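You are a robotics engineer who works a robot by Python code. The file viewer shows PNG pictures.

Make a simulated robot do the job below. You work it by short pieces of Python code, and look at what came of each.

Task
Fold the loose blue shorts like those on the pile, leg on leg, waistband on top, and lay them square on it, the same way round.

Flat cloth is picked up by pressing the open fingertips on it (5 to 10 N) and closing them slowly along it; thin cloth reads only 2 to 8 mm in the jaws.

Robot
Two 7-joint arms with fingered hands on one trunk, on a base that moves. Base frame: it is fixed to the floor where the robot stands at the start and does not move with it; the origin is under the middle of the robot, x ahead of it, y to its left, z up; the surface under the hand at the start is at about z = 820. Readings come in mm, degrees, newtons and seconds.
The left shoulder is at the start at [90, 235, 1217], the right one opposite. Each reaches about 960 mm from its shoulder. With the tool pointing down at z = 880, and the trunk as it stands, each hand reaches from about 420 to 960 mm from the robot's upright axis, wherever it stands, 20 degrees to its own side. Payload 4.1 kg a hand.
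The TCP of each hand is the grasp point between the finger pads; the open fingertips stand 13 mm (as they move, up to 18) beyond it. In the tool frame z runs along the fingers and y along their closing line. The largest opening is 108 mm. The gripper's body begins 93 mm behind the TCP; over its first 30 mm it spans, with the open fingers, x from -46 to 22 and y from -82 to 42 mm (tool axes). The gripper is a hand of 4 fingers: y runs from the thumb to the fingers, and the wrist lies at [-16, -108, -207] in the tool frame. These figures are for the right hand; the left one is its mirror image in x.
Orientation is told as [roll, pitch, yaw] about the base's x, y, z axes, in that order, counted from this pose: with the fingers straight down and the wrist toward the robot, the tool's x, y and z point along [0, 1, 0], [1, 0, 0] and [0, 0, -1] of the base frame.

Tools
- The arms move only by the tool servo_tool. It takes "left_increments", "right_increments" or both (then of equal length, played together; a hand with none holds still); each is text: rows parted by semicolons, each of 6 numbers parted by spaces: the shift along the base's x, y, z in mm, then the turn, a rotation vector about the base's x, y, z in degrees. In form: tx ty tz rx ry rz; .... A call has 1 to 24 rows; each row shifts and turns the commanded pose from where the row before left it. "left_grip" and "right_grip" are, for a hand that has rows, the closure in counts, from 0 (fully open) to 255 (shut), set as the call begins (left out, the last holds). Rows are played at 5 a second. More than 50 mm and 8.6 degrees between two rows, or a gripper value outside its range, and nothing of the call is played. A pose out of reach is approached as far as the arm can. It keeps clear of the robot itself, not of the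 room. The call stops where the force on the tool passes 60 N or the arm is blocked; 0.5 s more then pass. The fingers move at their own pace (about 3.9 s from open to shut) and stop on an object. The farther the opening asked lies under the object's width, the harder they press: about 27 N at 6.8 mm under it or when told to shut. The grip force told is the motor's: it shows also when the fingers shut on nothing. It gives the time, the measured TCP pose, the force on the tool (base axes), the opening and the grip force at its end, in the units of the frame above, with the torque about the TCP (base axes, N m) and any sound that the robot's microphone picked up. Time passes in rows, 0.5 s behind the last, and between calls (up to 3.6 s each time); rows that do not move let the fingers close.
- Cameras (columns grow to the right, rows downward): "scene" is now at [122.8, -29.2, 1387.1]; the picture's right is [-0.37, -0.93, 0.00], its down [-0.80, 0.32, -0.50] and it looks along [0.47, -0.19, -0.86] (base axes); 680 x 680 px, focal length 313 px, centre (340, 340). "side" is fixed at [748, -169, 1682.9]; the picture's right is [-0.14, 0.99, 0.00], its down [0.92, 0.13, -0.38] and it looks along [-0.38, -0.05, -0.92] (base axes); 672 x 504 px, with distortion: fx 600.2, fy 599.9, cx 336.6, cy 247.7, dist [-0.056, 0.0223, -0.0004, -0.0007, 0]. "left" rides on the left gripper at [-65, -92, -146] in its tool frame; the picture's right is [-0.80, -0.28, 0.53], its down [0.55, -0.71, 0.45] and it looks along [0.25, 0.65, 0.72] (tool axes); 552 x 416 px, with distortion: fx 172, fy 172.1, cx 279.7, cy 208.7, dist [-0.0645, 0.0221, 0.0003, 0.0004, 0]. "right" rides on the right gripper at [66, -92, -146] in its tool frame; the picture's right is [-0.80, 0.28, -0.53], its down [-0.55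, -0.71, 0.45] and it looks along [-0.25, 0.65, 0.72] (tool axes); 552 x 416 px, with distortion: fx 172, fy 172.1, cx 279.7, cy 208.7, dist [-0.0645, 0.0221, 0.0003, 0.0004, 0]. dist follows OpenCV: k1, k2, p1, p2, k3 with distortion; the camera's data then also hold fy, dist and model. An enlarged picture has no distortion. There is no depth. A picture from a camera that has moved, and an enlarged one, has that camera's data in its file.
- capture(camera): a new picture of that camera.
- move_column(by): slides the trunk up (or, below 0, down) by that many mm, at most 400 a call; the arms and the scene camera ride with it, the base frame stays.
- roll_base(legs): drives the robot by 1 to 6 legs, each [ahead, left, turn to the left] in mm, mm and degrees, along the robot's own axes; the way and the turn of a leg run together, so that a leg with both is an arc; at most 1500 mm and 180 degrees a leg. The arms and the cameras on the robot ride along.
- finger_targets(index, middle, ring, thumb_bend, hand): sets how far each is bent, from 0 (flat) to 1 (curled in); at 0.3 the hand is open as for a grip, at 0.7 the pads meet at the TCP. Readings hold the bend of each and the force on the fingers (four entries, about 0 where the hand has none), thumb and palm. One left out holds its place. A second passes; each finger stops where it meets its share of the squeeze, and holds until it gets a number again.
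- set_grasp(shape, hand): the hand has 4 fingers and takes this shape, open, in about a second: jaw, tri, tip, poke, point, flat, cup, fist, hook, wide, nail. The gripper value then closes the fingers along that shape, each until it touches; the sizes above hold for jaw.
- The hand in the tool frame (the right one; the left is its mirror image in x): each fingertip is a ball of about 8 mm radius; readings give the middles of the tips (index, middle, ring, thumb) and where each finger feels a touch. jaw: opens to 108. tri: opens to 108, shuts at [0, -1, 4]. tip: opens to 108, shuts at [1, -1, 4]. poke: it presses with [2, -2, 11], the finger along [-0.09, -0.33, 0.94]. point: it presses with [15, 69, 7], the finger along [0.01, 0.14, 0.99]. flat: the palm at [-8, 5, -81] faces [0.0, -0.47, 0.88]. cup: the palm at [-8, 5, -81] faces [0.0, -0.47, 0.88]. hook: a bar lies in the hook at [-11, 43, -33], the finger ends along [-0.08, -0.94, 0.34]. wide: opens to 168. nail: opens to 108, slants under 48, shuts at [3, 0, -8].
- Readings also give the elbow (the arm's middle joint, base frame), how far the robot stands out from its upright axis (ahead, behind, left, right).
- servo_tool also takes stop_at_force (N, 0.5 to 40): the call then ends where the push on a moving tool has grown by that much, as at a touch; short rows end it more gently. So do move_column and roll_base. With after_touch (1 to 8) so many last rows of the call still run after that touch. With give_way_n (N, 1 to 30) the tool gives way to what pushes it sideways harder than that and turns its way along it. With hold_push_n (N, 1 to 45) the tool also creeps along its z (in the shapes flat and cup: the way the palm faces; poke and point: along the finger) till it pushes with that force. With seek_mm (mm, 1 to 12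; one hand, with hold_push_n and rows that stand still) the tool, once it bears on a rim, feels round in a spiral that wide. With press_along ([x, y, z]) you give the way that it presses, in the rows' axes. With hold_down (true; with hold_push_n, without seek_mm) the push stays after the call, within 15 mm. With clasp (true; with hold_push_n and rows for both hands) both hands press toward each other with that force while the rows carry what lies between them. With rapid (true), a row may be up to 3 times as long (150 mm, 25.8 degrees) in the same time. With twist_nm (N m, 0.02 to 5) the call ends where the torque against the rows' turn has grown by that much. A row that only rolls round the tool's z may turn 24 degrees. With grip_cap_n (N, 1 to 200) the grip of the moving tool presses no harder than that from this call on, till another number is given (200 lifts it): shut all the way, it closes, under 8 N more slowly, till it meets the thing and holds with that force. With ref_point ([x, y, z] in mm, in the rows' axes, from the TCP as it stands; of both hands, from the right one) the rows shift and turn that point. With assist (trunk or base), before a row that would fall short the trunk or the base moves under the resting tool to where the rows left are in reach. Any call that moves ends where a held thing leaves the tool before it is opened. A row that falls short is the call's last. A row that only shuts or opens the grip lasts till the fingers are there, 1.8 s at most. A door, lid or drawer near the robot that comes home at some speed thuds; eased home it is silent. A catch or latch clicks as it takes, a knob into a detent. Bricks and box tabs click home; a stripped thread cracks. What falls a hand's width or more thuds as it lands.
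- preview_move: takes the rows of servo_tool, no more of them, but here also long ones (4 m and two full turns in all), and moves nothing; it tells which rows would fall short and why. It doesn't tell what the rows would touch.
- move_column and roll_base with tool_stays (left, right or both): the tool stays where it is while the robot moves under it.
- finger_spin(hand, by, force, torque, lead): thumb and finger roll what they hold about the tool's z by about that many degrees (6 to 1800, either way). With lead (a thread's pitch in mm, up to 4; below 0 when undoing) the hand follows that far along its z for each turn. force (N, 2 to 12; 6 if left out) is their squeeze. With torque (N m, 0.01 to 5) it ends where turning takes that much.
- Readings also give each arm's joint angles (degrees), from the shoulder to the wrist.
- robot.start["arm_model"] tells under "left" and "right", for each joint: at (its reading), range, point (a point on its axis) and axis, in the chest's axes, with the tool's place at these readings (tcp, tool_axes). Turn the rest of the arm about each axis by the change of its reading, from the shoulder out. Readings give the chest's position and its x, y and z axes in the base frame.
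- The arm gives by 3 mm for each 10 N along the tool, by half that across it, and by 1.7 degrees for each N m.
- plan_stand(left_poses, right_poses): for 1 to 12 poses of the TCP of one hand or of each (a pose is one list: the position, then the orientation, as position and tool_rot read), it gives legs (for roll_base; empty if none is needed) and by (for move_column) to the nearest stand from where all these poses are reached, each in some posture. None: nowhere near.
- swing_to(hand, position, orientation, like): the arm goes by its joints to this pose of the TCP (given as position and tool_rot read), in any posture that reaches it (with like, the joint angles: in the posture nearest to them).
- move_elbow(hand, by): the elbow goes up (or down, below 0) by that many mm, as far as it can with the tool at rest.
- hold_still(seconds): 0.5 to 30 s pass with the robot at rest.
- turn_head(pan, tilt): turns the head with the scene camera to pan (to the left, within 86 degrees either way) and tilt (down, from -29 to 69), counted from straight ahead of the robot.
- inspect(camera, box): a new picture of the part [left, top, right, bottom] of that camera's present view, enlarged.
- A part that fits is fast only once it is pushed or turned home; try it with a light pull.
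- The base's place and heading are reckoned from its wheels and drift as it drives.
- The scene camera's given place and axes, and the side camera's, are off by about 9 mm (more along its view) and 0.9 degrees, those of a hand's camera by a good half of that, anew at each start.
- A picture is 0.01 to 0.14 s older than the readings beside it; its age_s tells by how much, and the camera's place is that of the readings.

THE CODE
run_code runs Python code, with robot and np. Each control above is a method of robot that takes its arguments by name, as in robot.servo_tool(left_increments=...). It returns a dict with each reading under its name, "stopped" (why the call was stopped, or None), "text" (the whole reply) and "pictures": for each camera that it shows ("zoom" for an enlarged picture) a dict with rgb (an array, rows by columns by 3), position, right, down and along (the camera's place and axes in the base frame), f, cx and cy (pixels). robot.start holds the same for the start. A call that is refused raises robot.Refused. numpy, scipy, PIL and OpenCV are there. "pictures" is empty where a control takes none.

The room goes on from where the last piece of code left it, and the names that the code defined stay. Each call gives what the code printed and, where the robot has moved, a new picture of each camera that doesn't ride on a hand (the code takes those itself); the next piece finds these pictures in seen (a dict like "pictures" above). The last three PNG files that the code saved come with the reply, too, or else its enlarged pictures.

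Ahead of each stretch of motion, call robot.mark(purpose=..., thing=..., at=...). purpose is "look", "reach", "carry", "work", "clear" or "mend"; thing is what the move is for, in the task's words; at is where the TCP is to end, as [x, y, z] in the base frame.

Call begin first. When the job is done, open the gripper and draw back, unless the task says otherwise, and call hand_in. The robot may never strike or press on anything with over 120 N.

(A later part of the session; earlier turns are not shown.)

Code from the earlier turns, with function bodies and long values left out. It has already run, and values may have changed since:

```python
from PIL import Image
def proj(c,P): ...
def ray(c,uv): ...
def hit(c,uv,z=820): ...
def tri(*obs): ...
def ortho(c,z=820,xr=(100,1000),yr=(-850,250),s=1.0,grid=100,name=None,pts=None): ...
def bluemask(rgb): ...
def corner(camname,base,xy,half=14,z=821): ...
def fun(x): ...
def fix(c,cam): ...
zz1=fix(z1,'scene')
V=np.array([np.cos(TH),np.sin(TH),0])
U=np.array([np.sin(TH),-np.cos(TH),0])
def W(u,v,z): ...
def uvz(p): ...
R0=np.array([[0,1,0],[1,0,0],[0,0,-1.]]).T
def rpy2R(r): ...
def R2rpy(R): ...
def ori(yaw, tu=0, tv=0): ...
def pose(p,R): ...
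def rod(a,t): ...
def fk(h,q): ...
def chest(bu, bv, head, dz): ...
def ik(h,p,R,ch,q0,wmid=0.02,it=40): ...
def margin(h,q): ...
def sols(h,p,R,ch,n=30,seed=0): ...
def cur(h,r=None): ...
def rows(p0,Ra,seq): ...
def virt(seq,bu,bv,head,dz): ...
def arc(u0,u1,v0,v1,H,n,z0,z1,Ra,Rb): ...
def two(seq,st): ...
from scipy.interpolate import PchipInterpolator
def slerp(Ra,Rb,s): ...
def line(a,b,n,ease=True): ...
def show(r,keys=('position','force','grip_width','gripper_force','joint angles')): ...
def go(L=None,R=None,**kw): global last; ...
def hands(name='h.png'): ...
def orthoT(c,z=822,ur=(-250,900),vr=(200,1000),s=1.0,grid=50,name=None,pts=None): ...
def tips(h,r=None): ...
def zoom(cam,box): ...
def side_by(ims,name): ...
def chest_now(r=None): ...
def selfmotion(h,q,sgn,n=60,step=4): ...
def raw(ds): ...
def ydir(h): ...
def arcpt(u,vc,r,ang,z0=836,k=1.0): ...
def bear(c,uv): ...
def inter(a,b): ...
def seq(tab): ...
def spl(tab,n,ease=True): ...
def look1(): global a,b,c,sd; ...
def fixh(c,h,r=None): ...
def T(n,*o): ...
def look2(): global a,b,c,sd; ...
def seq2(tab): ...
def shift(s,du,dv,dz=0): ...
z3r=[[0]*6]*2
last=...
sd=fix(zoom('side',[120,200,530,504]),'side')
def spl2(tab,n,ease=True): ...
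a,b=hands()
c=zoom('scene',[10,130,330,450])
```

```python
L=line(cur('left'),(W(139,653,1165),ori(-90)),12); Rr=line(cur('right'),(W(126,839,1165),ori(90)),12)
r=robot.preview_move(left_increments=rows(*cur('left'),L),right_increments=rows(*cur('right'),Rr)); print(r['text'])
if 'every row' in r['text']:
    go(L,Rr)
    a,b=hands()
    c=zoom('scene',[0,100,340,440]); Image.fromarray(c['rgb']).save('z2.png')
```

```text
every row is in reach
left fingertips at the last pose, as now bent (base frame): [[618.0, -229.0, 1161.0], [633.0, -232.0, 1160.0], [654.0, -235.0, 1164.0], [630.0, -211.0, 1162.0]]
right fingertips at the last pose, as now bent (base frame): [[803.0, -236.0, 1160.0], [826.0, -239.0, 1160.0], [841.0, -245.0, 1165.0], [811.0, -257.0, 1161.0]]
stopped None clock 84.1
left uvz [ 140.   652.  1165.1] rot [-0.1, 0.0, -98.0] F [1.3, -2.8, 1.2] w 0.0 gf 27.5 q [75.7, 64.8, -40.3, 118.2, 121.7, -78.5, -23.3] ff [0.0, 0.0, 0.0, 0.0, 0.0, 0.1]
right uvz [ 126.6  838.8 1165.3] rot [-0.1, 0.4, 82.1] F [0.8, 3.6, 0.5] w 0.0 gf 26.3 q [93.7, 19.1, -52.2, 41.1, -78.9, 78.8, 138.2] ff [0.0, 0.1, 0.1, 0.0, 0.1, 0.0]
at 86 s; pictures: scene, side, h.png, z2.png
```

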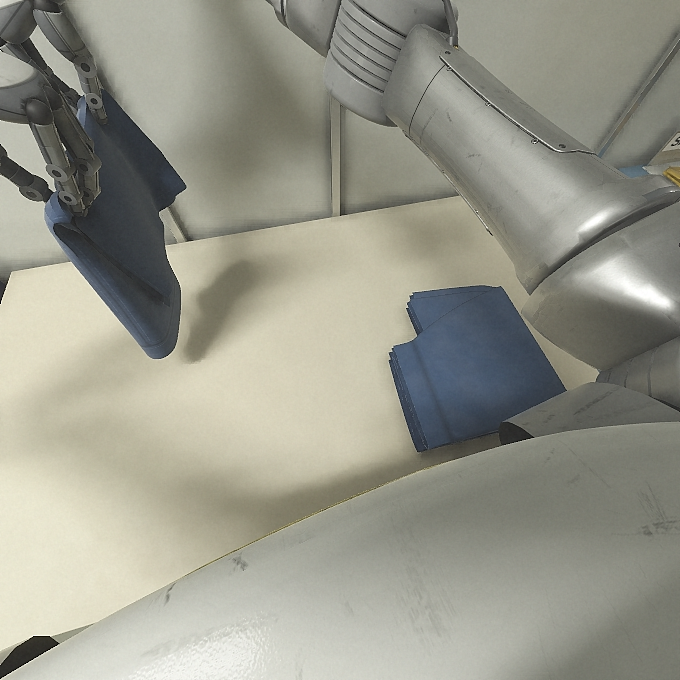

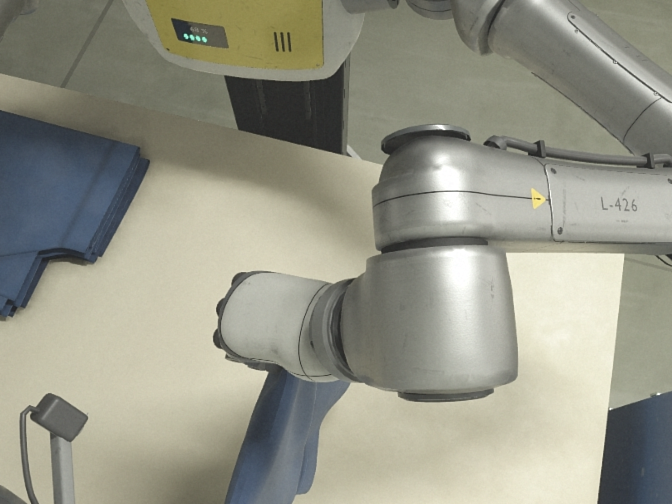

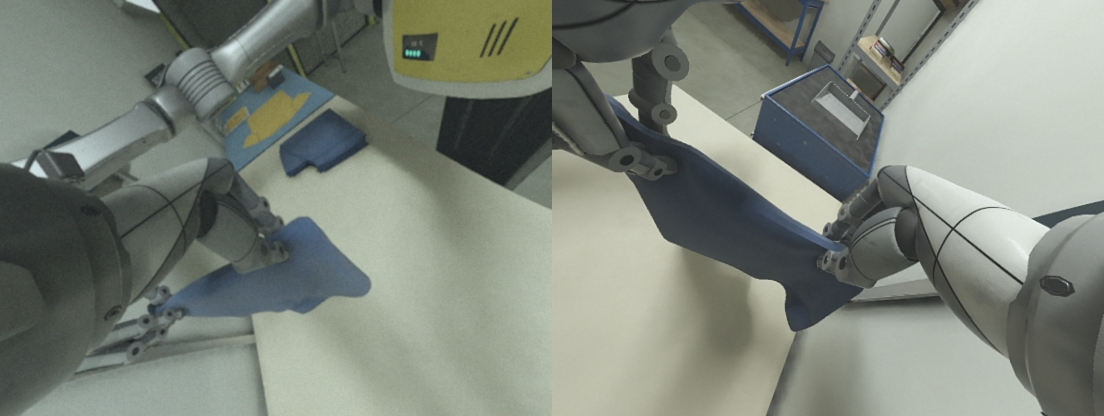

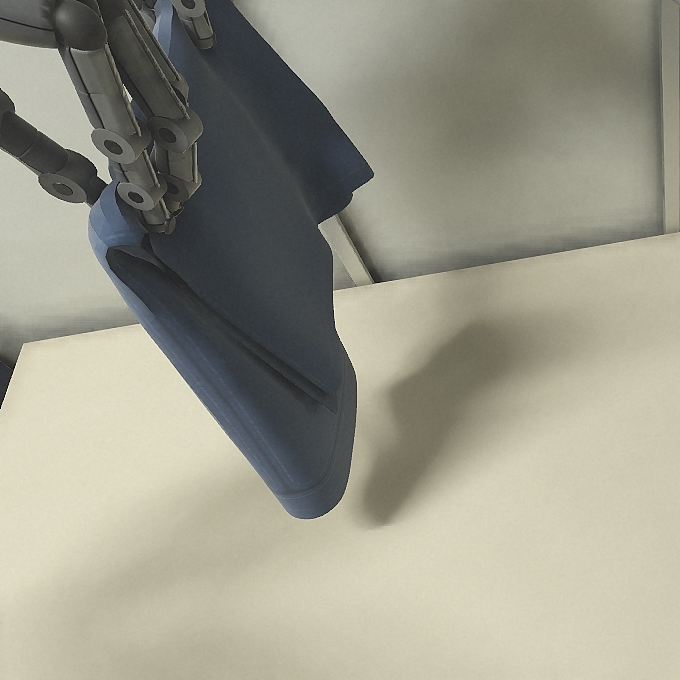

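```python
a1=zoom('left',[250,190,410,311]); b1=zoom('right',[60,170,320,366]); cp=zoom('scene',[370,270,580,480])
side_by([Image.fromarray(a1['rgb']),Image.fromarray(b1['rgb'])],'z1.png')
T('waist fold bottom',(fix(c,'scene'),(303,518)),(fixh(a,'left'),(366,294)))
T('hem inner',(fix(c,'scene'),(339,409)),(fixh(b,'right'),(663-552,238)))
T('hem outer',(fix(c,'scene'),(373,177)),(fixh(b,'right'),(793-552,331)))
orthoT(fix(cp,'scene'),z=866,ur=(450,820),vr=(320,700),s=2,name='o2.png')
orthoT(zz1,z=866,ur=(450,820),vr=(320,700),s=2,name='o1.png')
```

```text
waist fold bottom [ 86.3 617.6 886.1] [7.1 7.1]
hem inner [152.2 655.5 967.8] [3. 3.]
hem outer [ 196.1  896.2 1008.3] [2.1 2.1]
at 88 s; pictures: z1.png, o2.png, o1.png
```

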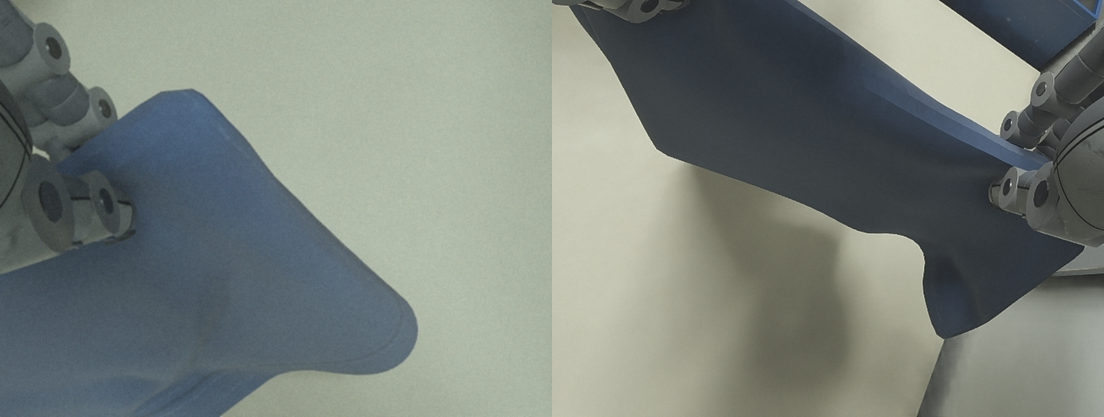

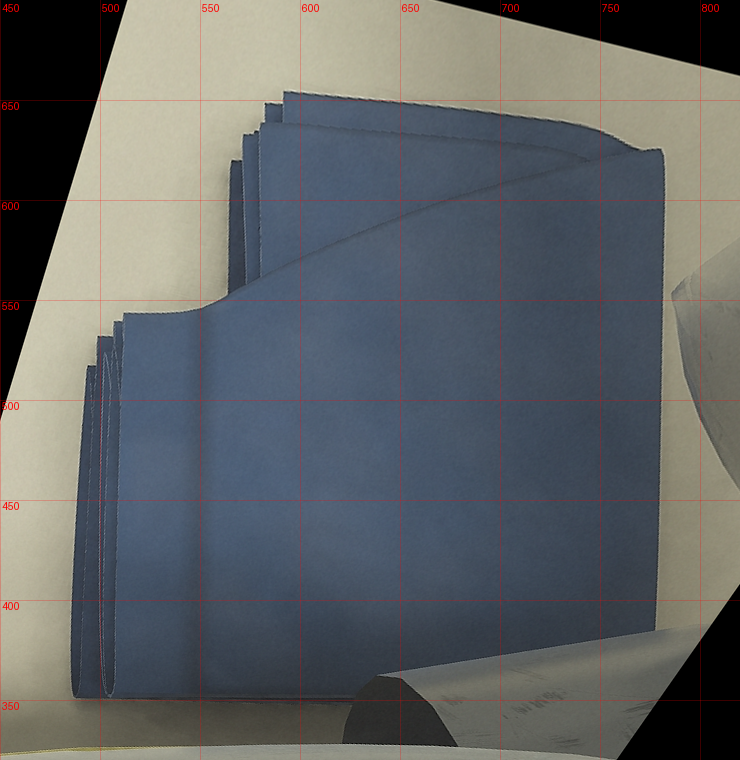

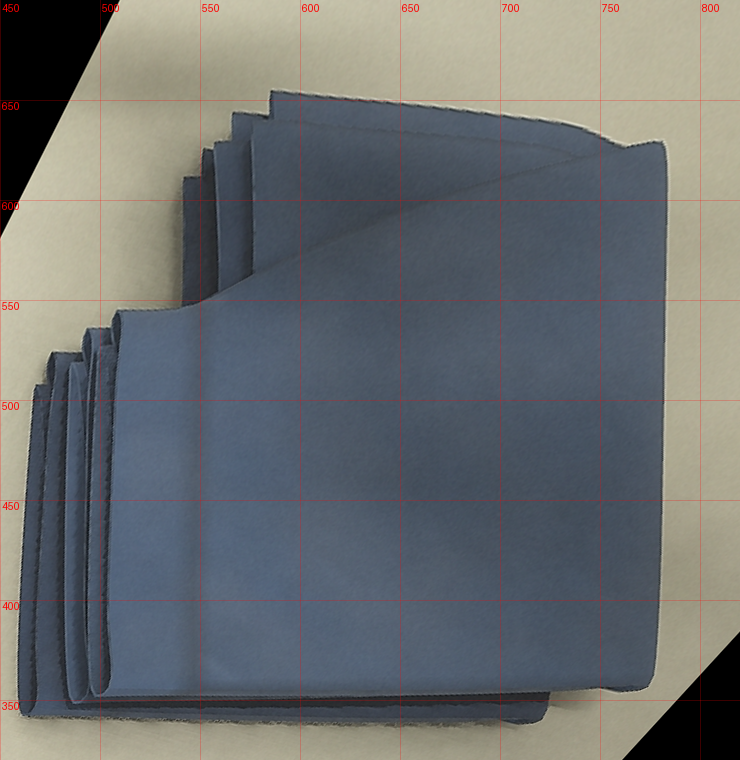

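```python
robot.mark(purpose='carry',thing='the folded shorts to the pile',at=[float(a) for a in W(755,586,890)])
d=W(350,-253,0)
last=robot.roll_base(legs=[[float(d[0]),float(d[1]),0]]); show(last); print(last['robot x, y, heading'])
a,b=hands()
c=zoom('scene',[0,100,400,500]); Image.fromarray(c['rgb']).save('z2.png')
orthoT(fix(c,'scene'),z=866,ur=(400,820),vr=(300,700),s=2,name='o2.png')
```

```text
stopped None clock 91.4
left uvz [ 485.9  402.5 1164.9] rot [-0.1, 0.0, -97.6] F [2.1, -1.1, -0.5] w 0.0 gf 26.7 q [75.7, 64.8, -40.3, 118.1, 121.8, -78.5, -23.3] ff [0.1, 0.0, 0.1, 0.1, 0.0, 0.0]
right uvz [ 471.1  588.8 1164.7] rot [0.0, 0.2, 82.5] F [1.0, 3.4, -1.0] w 0.0 gf 27.0 q [93.5, 19.2, -52.1, 41.3, -78.8, 78.6, 138.3] ff [0.0, 0.0, 0.1, 0.0, 0.0, 0.0]
[-181.8, -673.9, 0.7]
at 93 s; pictures: scene, side, h.png, z2.png, o2.png
```

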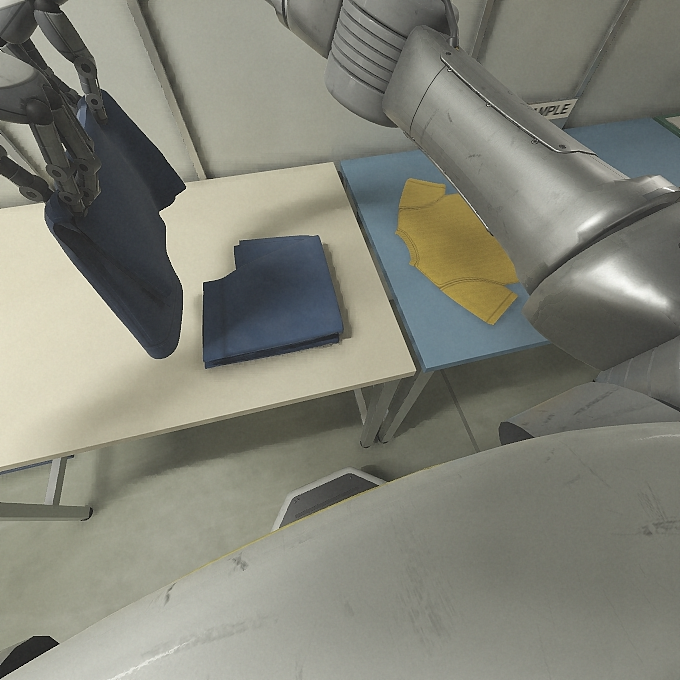

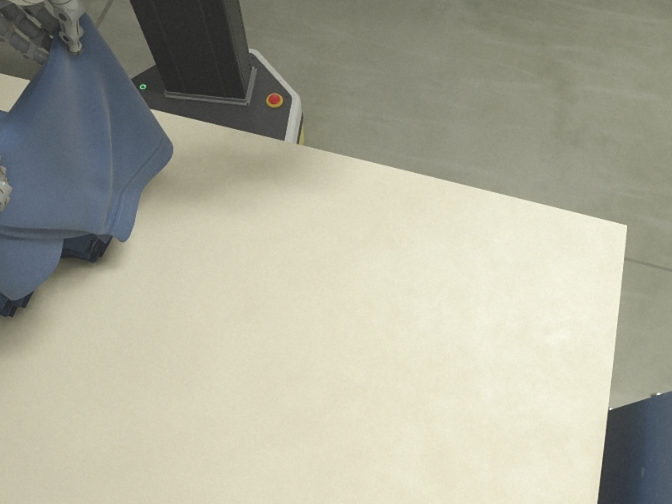

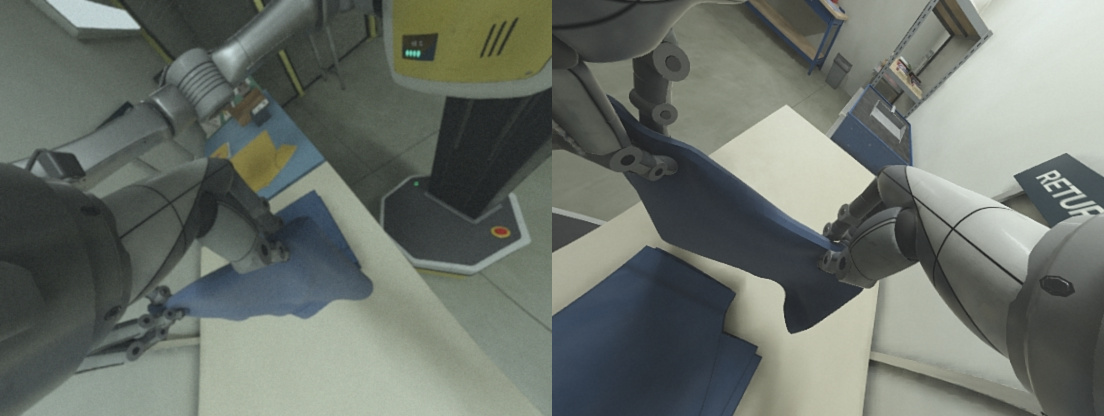

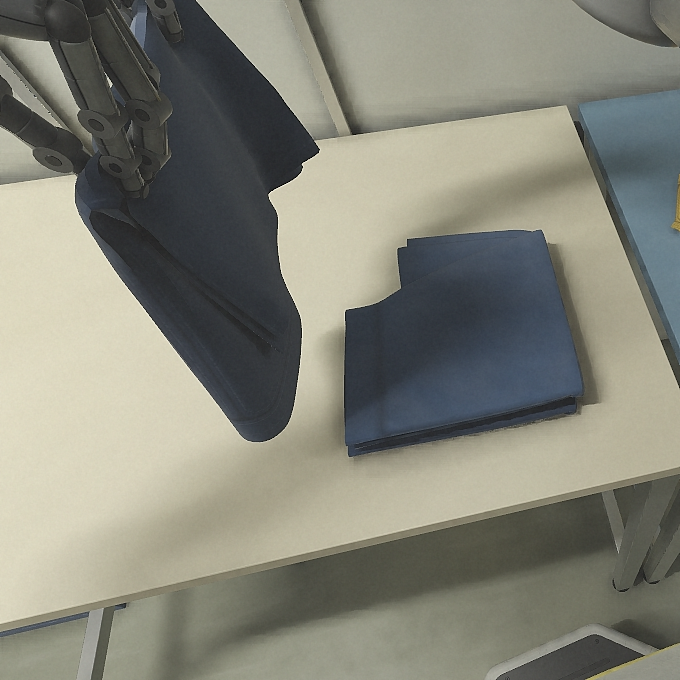

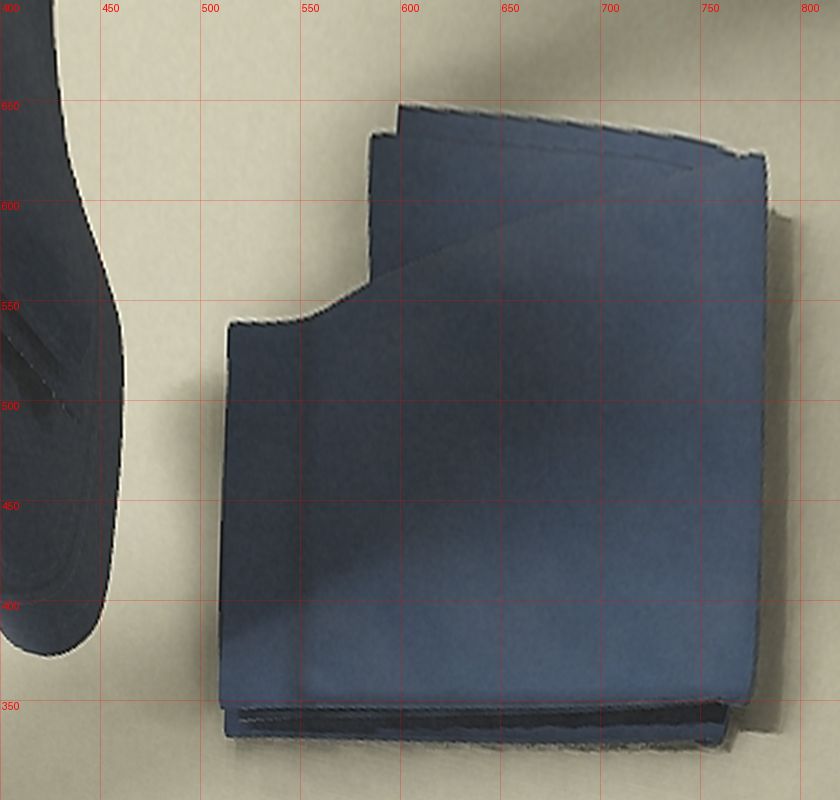

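```python
cref=fix(c,'scene')
OFF={'left':np.array([0,-8.5,4.]),'right':np.array([0,-5.5,4.])}
def pinchpath(h,tab,n,ease=True):
    out=[]
    for p,R in spl2(tab,n,ease): out.append((p-R.as_matrix()@R0@OFF[h],R))
    return out
def pinch(h): p,R=cur(h); return uvz(p+R.as_matrix()@R0@OFF[h])
print(pinch('left'),pinch('right'))
def both(tab,n,ease=True):
    L=pinchpath('left',[(t[0],t[3],t[1],-91,0,t[2]) for t in tab],n,ease)
    Rr=pinchpath('right',[(t[0]+t[4],t[3]+186,t[1],89,0,t[2]) for t in tab],n,ease)
    return L,Rr
L,Rr=both([(477,1161,0,402,0),(486,1110,2,400,2),(503,1073,6,398,3),(535,1042,12,397,4),(605,992,24,397,4)],16)
L2,R2=both([(605,992,24,397,4),(680,936,39,397,4),(732,898,50,397,4)],8)
r=robot.preview_move(left_increments=rows(*cur('left'),L+L2),right_increments=rows(*cur('right'),Rr+R2)); print(r['text'])
def look3():
    global a,b,c,s3
    a,b=hands()
    c=zoom('scene',[110,150,390,430]); Image.fromarray(c['rgb']).save('z2.png')
    s3=zoom('side',[0,60,300,360]); Image.fromarray(s3['rgb']).save('z3.png')
if 'every row' in r['text']:
    go(L,Rr); look3()
```

```text
[ 477.4  402.5 1160.9] [ 476.7  588.8 1160.7]
every row is in reach
left fingertips at the last pose, as now bent (base frame): [[282.0, -785.0, 892.0], [297.0, -787.0, 889.0], [318.0, -794.0, 892.0], [293.0, -775.0, 907.0]]
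right fingertips at the last pose, as now bent (base frame): [[466.0, -802.0, 905.0], [489.0, -805.0, 906.0], [502.0, -813.0, 906.0], [473.0, -816.0, 891.0]]
stopped None clock 99.9
left uvz [614.6 397.4 992.4] rot [-0.3, 23.9, -98.9] F [-0.4, -0.6, 0.4] w 0.0 gf 27.8 q [79.5, 38.7, -66.4, 121.7, 89.7, -81.7, -1.4] ff [0.0, 0.0, 0.1, 0.0, 0.0, 0.0]
right uvz [606.2 583.3 997.9] rot [0.4, -23.9, 80.8] F [0.4, 2.4, 2.1] w 0.0 gf 27.6 q [55.5, 36.3, -41.0, 72.8, -72.1, 58.1, 124.2] ff [0.0, 0.0, 0.1, 0.1, 0.1, 0.0]
at 100 s; pictures: scene, side, h.png, z2.png, z3.png
```

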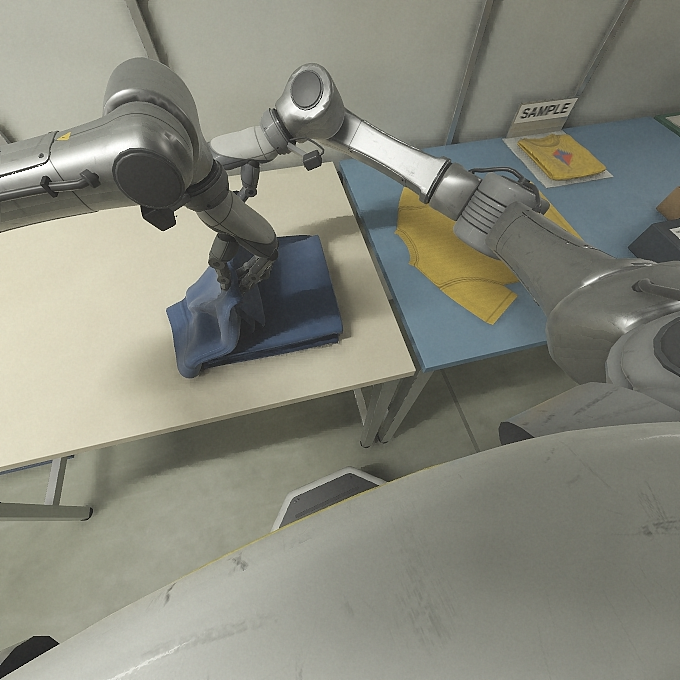

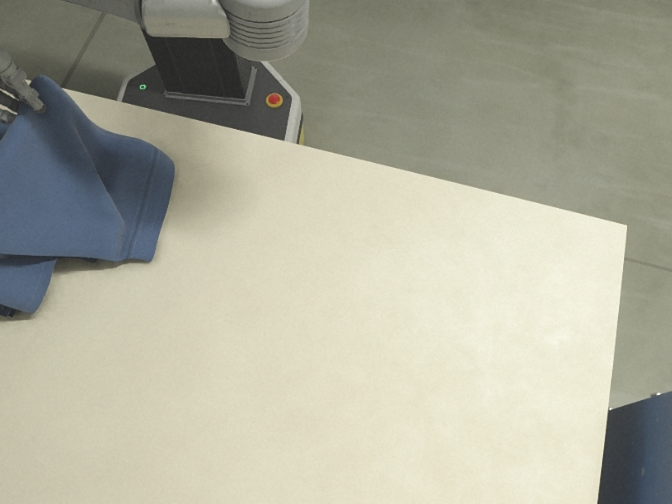

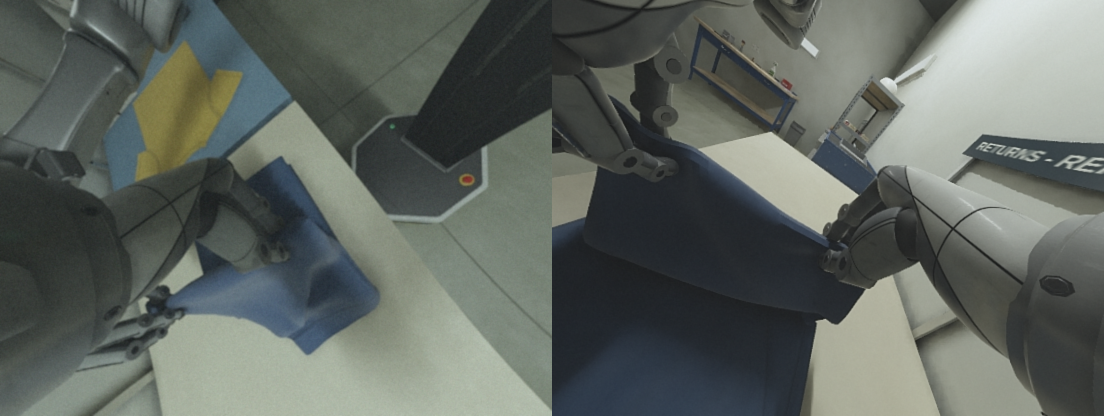

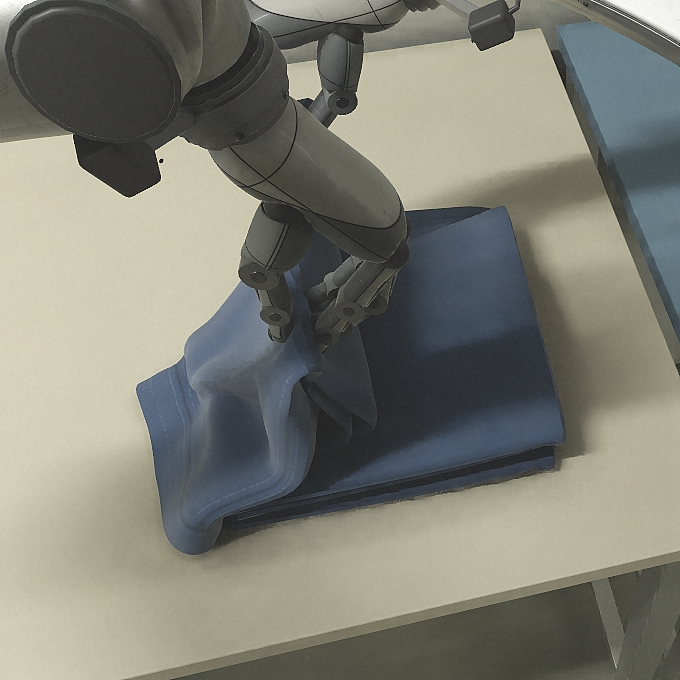

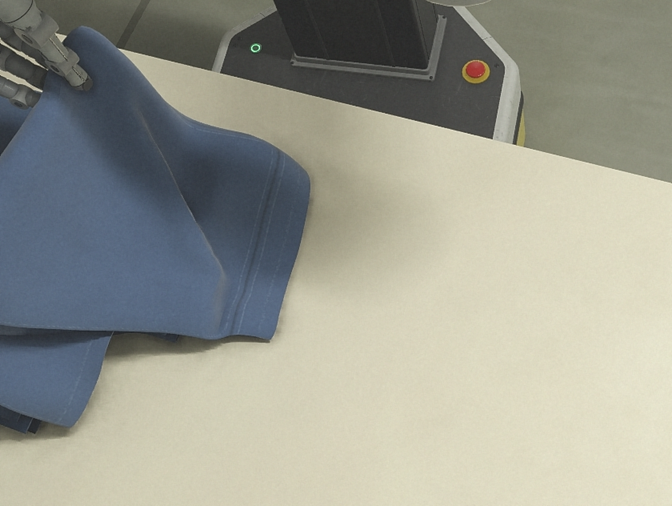

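```python
c1=zoom('scene',[175,270,290,385]); 
def bright(rgb,g=0.6): return (255*(rgb/255.)**g).astype(np.uint8)
Image.fromarray(bright(c1['rgb'])).save('z1.png')
b1=zoom('right',[10,130,330,371]); Image.fromarray(bright(b1['rgb'],0.5)).save('z2.png')
```

```text
at 100 s; pictures: z1.png, z2.png
```

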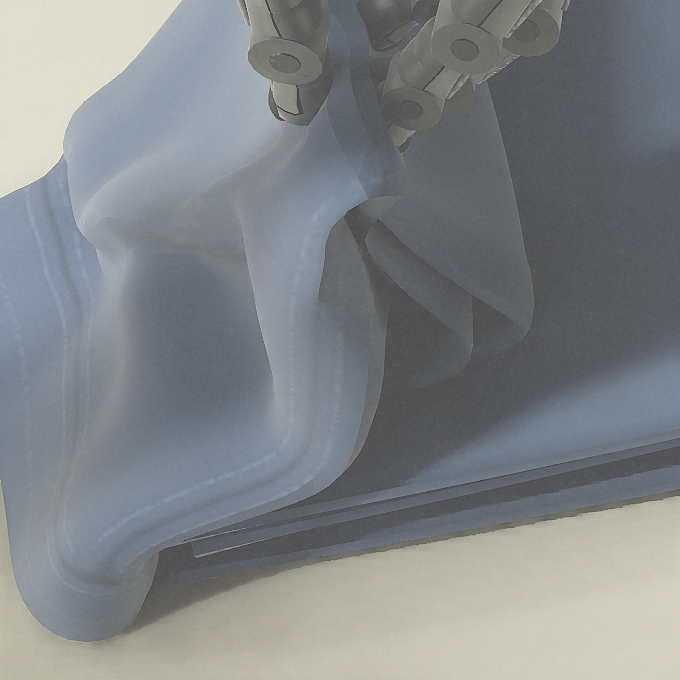

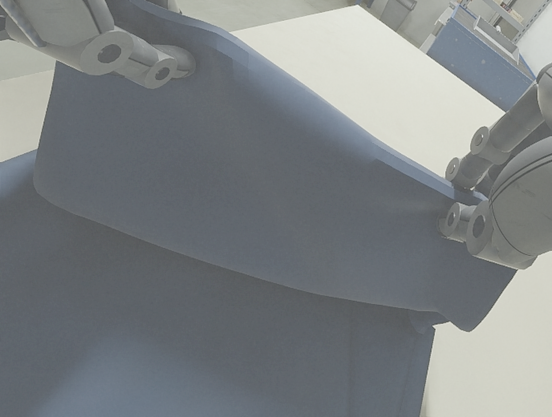

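```python
L2,R2=both([(605,992,24,397,4),(668,957,36,398,4),(712,920,46,399,4),(732,899,51,399,4)],11)
r=robot.preview_move(left_increments=rows(*cur('left'),L2),right_increments=rows(*cur('right'),R2)); print(r['text'])
if 'every row' in r['text']:
    go(L2,R2); print(pinch('left'),pinch('right')); look3()
    side_by([orthoT(fix(c,'scene'),z=878,ur=(450,830),vr=(300,700),s=1.6),orthoT(fix(s3,'side'),z=878,ur=(450,830),vr=(300,700),s=1.6)],'o1.png')
```

```text
every row is in reach
left fingertips at the last pose, as now bent (base frame): [[284.0, -785.0, 893.0], [299.0, -787.0, 890.0], [319.0, -793.0, 893.0], [295.0, -775.0, 908.0]]
right fingertips at the last pose, as now bent (base frame): [[468.0, -801.0, 907.0], [491.0, -803.0, 907.0], [504.0, -813.0, 907.0], [475.0, -815.0, 893.0]]
stopped None clock 102.6
left uvz [741.3 398.3 895. ] rot [-1.7, 51.1, -99.9] F [-0.3, 0.3, -1.9] w 0.0 gf 26.9 q [87.3, 4.2, -84.1, 91.0, 85.3, -93.8, 4.5] ff [0.0, 0.1, 0.1, 0.1, 0.0, 0.0]
right uvz [736.2 584.  906.2] rot [1.4, -51.4, 80.2] F [0.7, 2.4, 1.4] w 0.0 gf 26.7 q [31.9, 31.9, -22.4, 61.5, -49.3, 70.2, 85.5] ff [0.0, 0.0, 0.0, 0.0, 0.0, 0.1]
[732.8 398.5 899.1] [736.5 583.9 899.4]
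at 103 s; pictures: scene, side, z2.png, z3.png, o1.png
```

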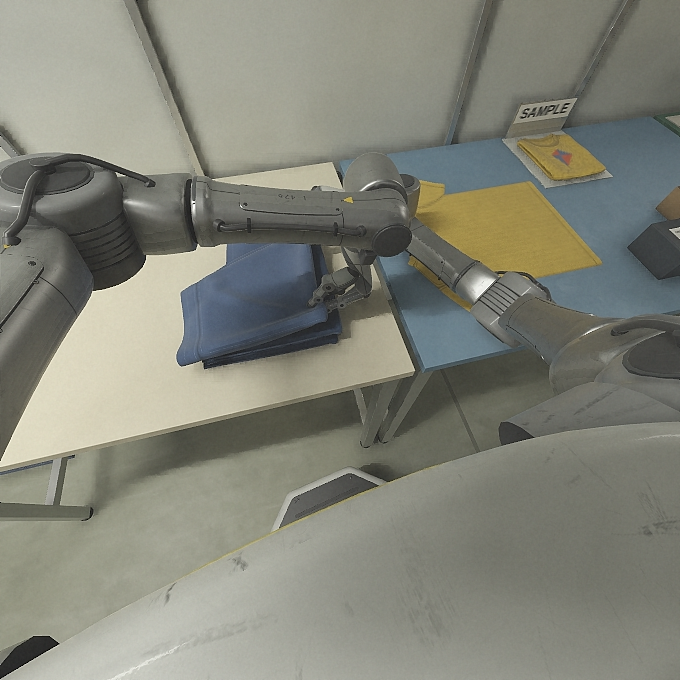

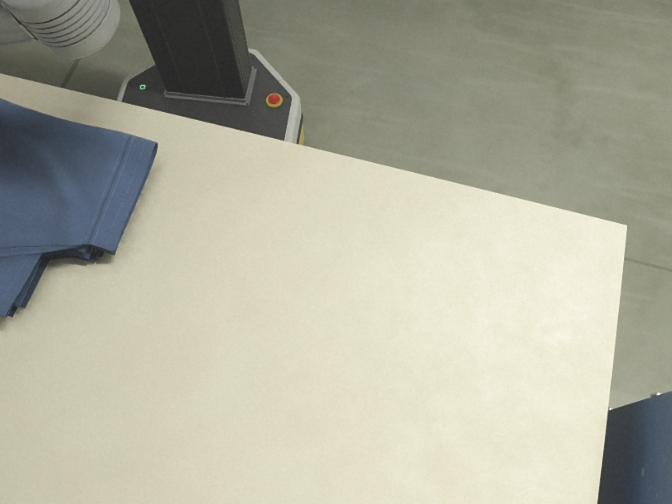

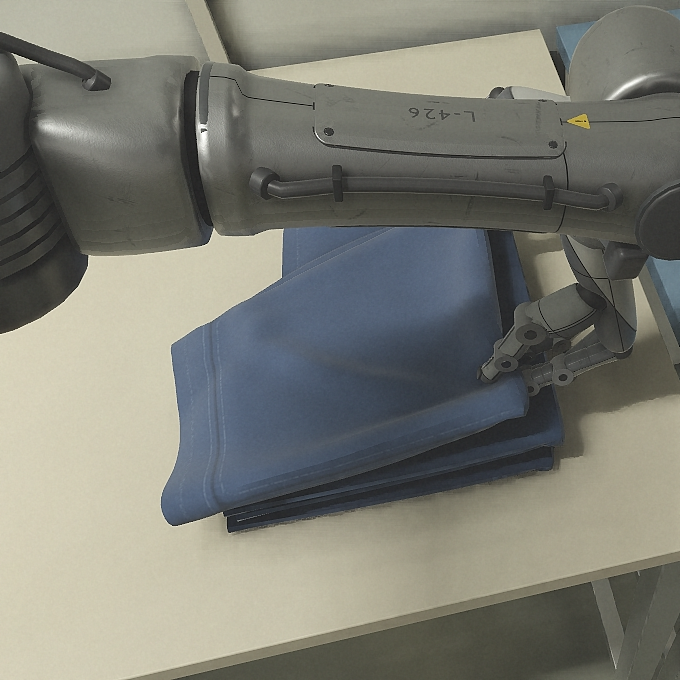

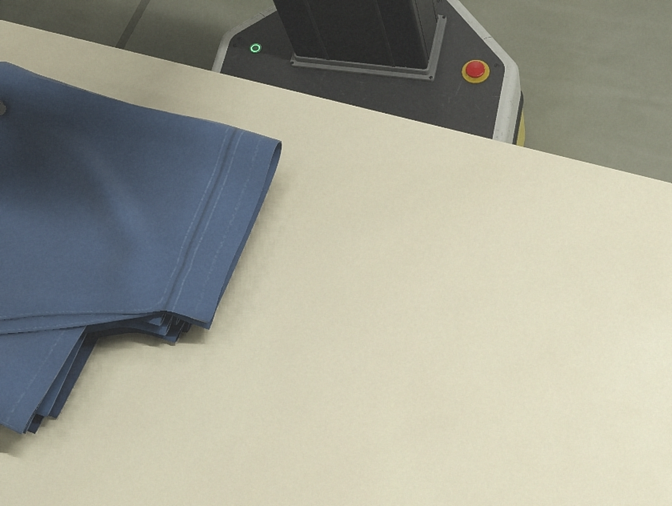

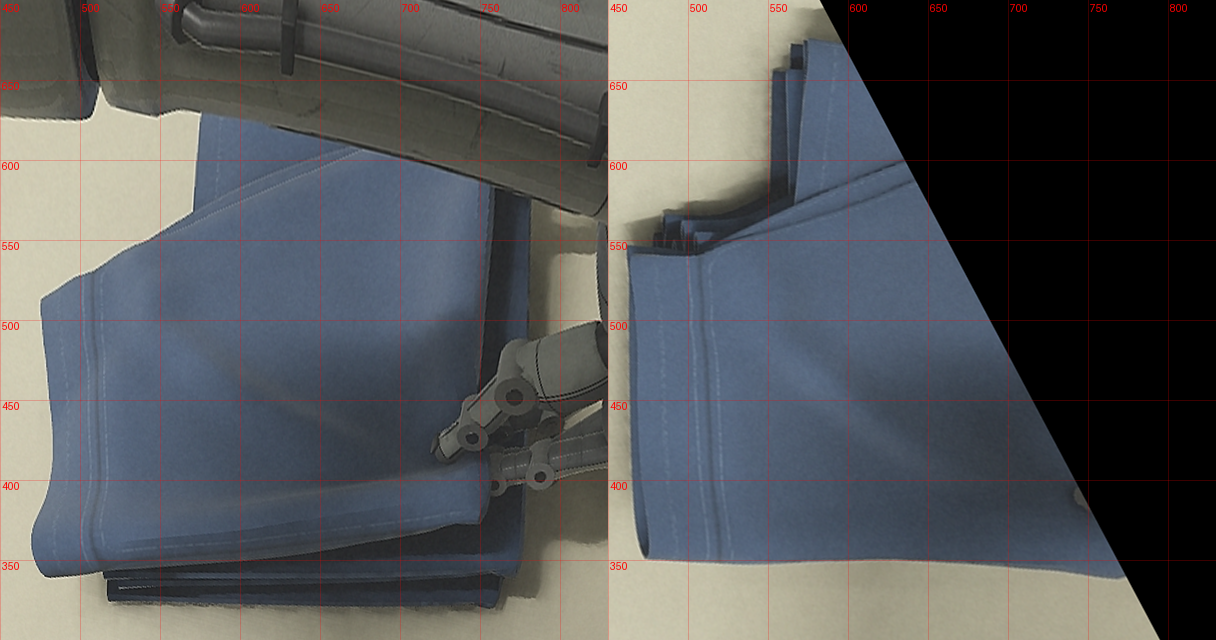

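```python
L2,R2=both([(733,899,51,398.5,4),(746,897,53,398,4),(759,894,55,398,3)],5)
r=robot.preview_move(left_increments=rows(*cur('left'),L2),right_increments=rows(*cur('right'),R2)); print(r['text'])
if 'every row' in r['text']:
    go(L2,R2); print(pinch('left'),pinch('right')); look3()
    side_by([Image.fromarray(bright(a['rgb'],.7)),Image.fromarray(bright(b['rgb'],.7))],'z3.png')
    side_by([orthoT(fix(c,'scene'),z=878,ur=(450,830),vr=(300,700),s=1.6),orthoT(fix(s3,'side'),z=878,ur=(450,830),vr=(300,700),s=1.6)],'o1.png')
```

```text
every row is in reach
left fingertips at the last pose, as now bent (base frame): [[280.0, -811.0, 888.0], [295.0, -813.0, 885.0], [315.0, -819.0, 887.0], [291.0, -801.0, 902.0]]
right fingertips at the last pose, as now bent (base frame): [[464.0, -827.0, 902.0], [487.0, -829.0, 902.0], [501.0, -839.0, 901.0], [472.0, -840.0, 888.0]]
stopped None clock 104.8
left uvz [767.4 398.1 889.2] rot [-1.3, 55.3, -99.7] F [0.3, 1.3, -1.4] w 0.0 gf 27.4 q [90.4, -2.3, -87.0, 82.7, 87.9, -94.2, 3.4] ff [0.1, 0.1, 0.0, 0.1, 0.0, 0.0]
right uvz [761.7 584.3 901. ] rot [1.0, -55.0, 80.5] F [-0.2, 1.7, -1.2] w 0.0 gf 27.1 q [30.8, 31.8, -20.6, 58.2, -45.9, 74.4, 81.5] ff [0.0, 0.1, 0.0, 0.0, 0.0, 0.0]
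[759.2 398.2 893.9] [761.6 584.2 894.2]
at 105 s; pictures: scene, side, z2.png, z3.png, o1.png
```

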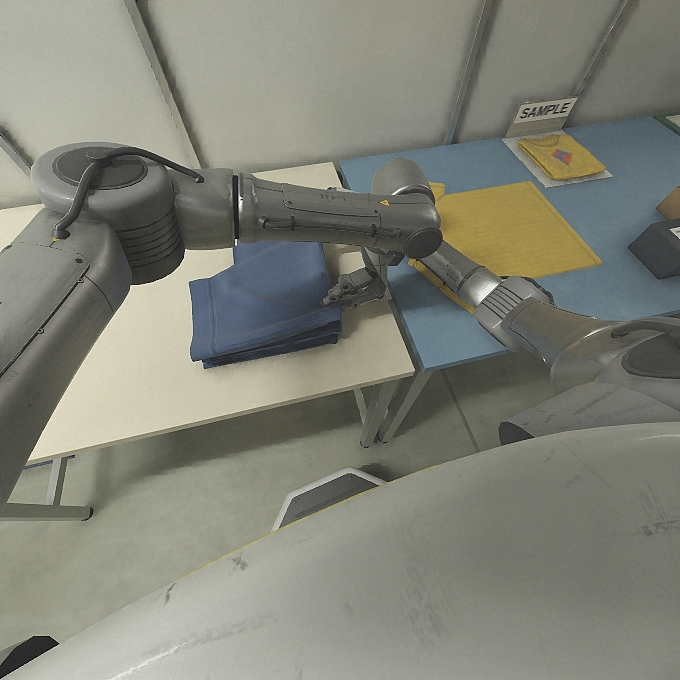

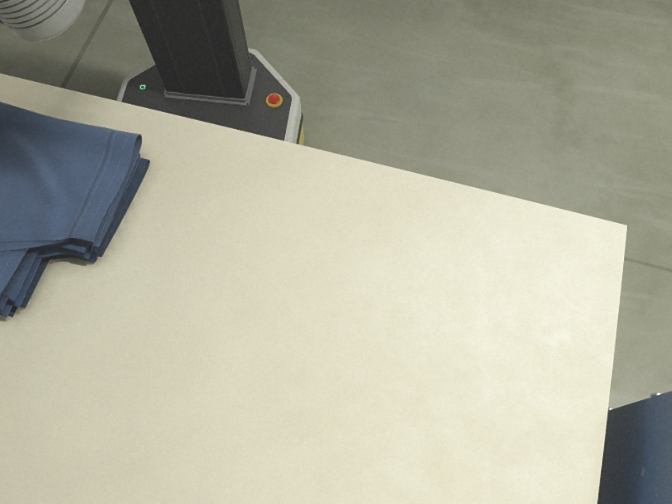

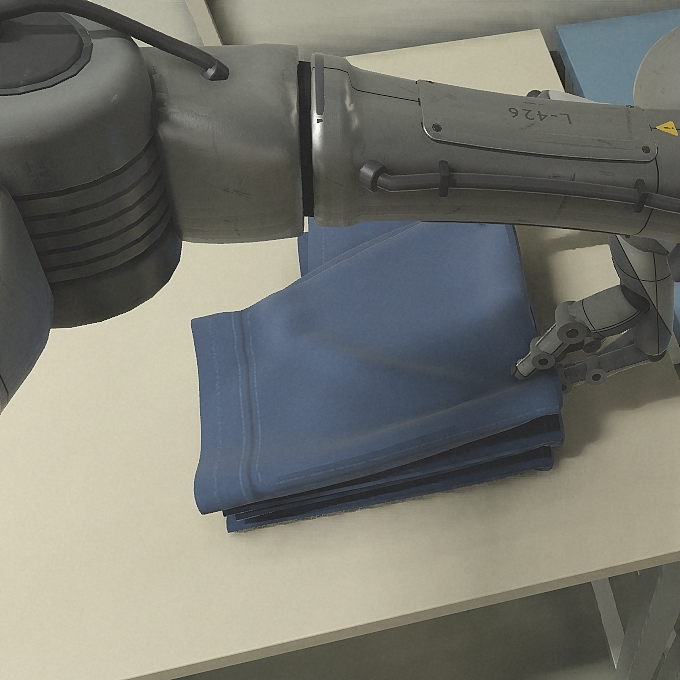

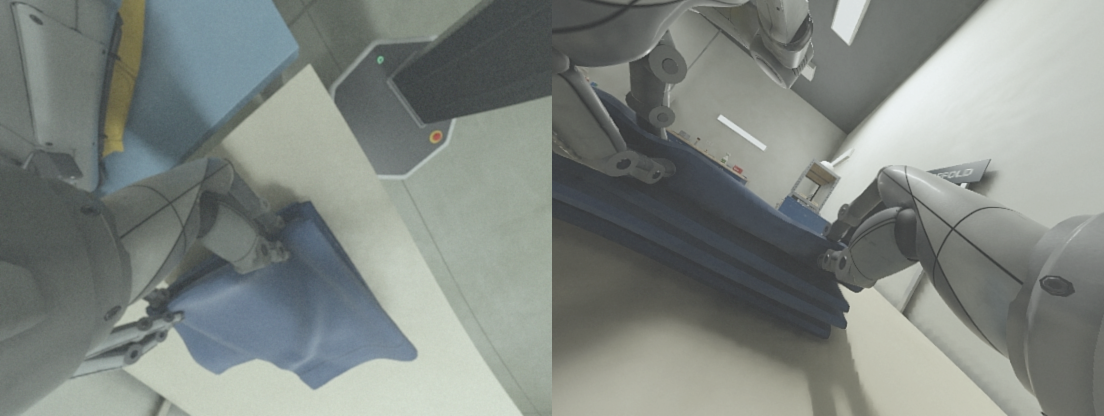

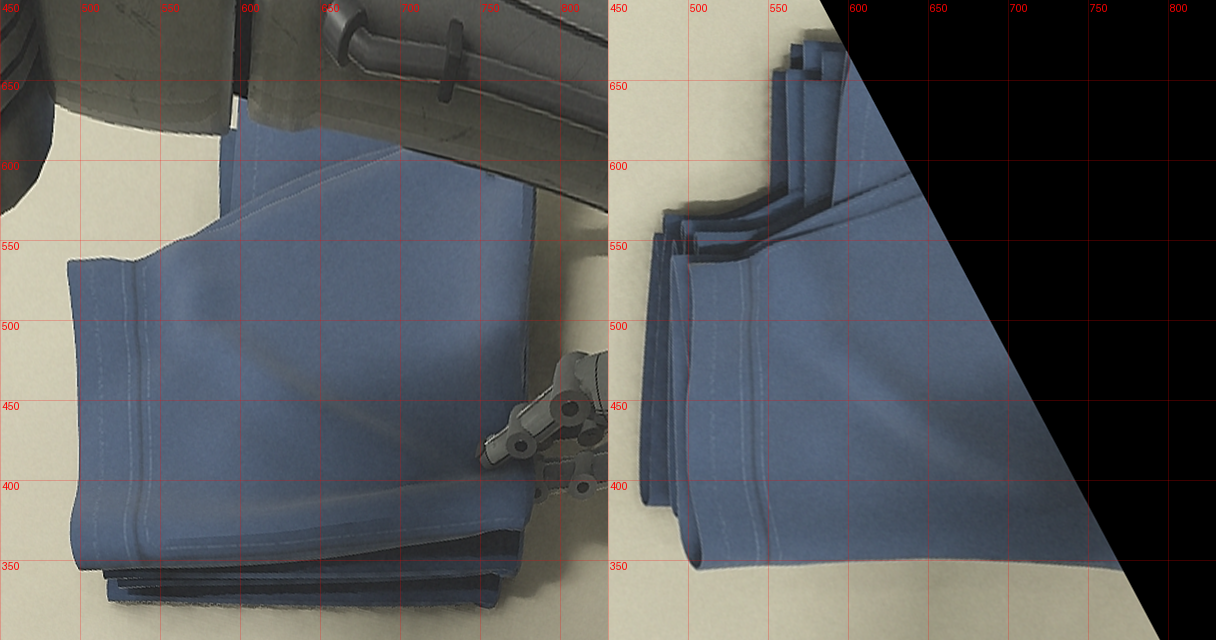

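```python
robot.mark(purpose='clear',thing='let go of the shorts on the pile',at=[float(a) for a in W(835,584,990)])
L=seq2([(768,398,890,-91,0,55),(770,398,892,-91,0,55),(773,398,895,-91,0,55),(777,398,897,-91,0,55),(782,398,898,-91,0,55),(790,398,898,-91,0,54),(800,398,899,-91,0,52),(811,398,902,-91,0,49),(820,398,910,-91,0,45),(826,397,925,-91,0,39),(827,396,945,-91,0,32),(824,395,967,-91,0,25),(819,394,984,-91,0,19),(816,393,992,-91,0,16)])
Rr=seq2([(762,584,901,89,0,55),(764,584,902,89,0,55),(766,584,903,89,0,55),(770,584,904,89,0,55),(776,584,904,89,0,55),(785,584,904,89,0,54),(797,584,905,89,0,52),(810,584,907,89,0,49),(822,584,914,89,0,45),(832,584,928,89,0,39),(838,584,947,89,0,32),(841,584,968,89,0,25),(842,584,984,89,0,19),(842,584,992,89,0,16)])
r=robot.preview_move(left_increments=rows(*cur('left'),L),right_increments=rows(*cur('right'),Rr)); print(r['text'])
if 'every row' in r['text']:
    go(L,Rr,left_grip=182,right_grip=182); look3()
    side_by([Image.fromarray(bright(a['rgb'],.7)),Image.fromarray(bright(b['rgb'],.7))],'z3.png')
    side_by([orthoT(fix(c,'scene'),z=878,ur=(450,830),vr=(300,700),s=1.6),orthoT(fix(s3,'side'),z=878,ur=(450,830),vr=(300,700),s=1.6)],'o1.png')
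```

```text
every row is in reach
left fingertips at the last pose, as now bent (base frame): [[268.0, -860.0, 989.0], [283.0, -864.0, 987.0], [303.0, -867.0, 991.0], [280.0, -843.0, 993.0]]
right fingertips at the last pose, as now bent (base frame): [[453.0, -907.0, 988.0], [475.0, -910.0, 987.0], [489.0, -918.0, 992.0], [460.0, -926.0, 985.0]]
stopped None clock 109.2
left uvz [815.  393.3 991.5] rot [-0.3, 15.9, -99.2] F [0.7, -2.3, 0.7] w 32.0 gf 0.1 q [89.0, 16.6, -72.5, 105.6, 86.6, -69.6, 6.7] ff [0.0, 0.0, 0.0, 0.0, 0.0, 0.1]
right uvz [840.5 584.5 991.4] rot [0.6, -15.8, 80.9] F [1.6, 1.6, 0.1] w 30.7 gf 0.1 q [45.2, 55.3, -31.5, 74.5, -65.9, 74.8, 113.0] ff [0.0, 0.1, 0.0, 0.1, 0.0, 0.0]
at 109 s; pictures: scene, side, z2.png, z3.png, o1.png
```

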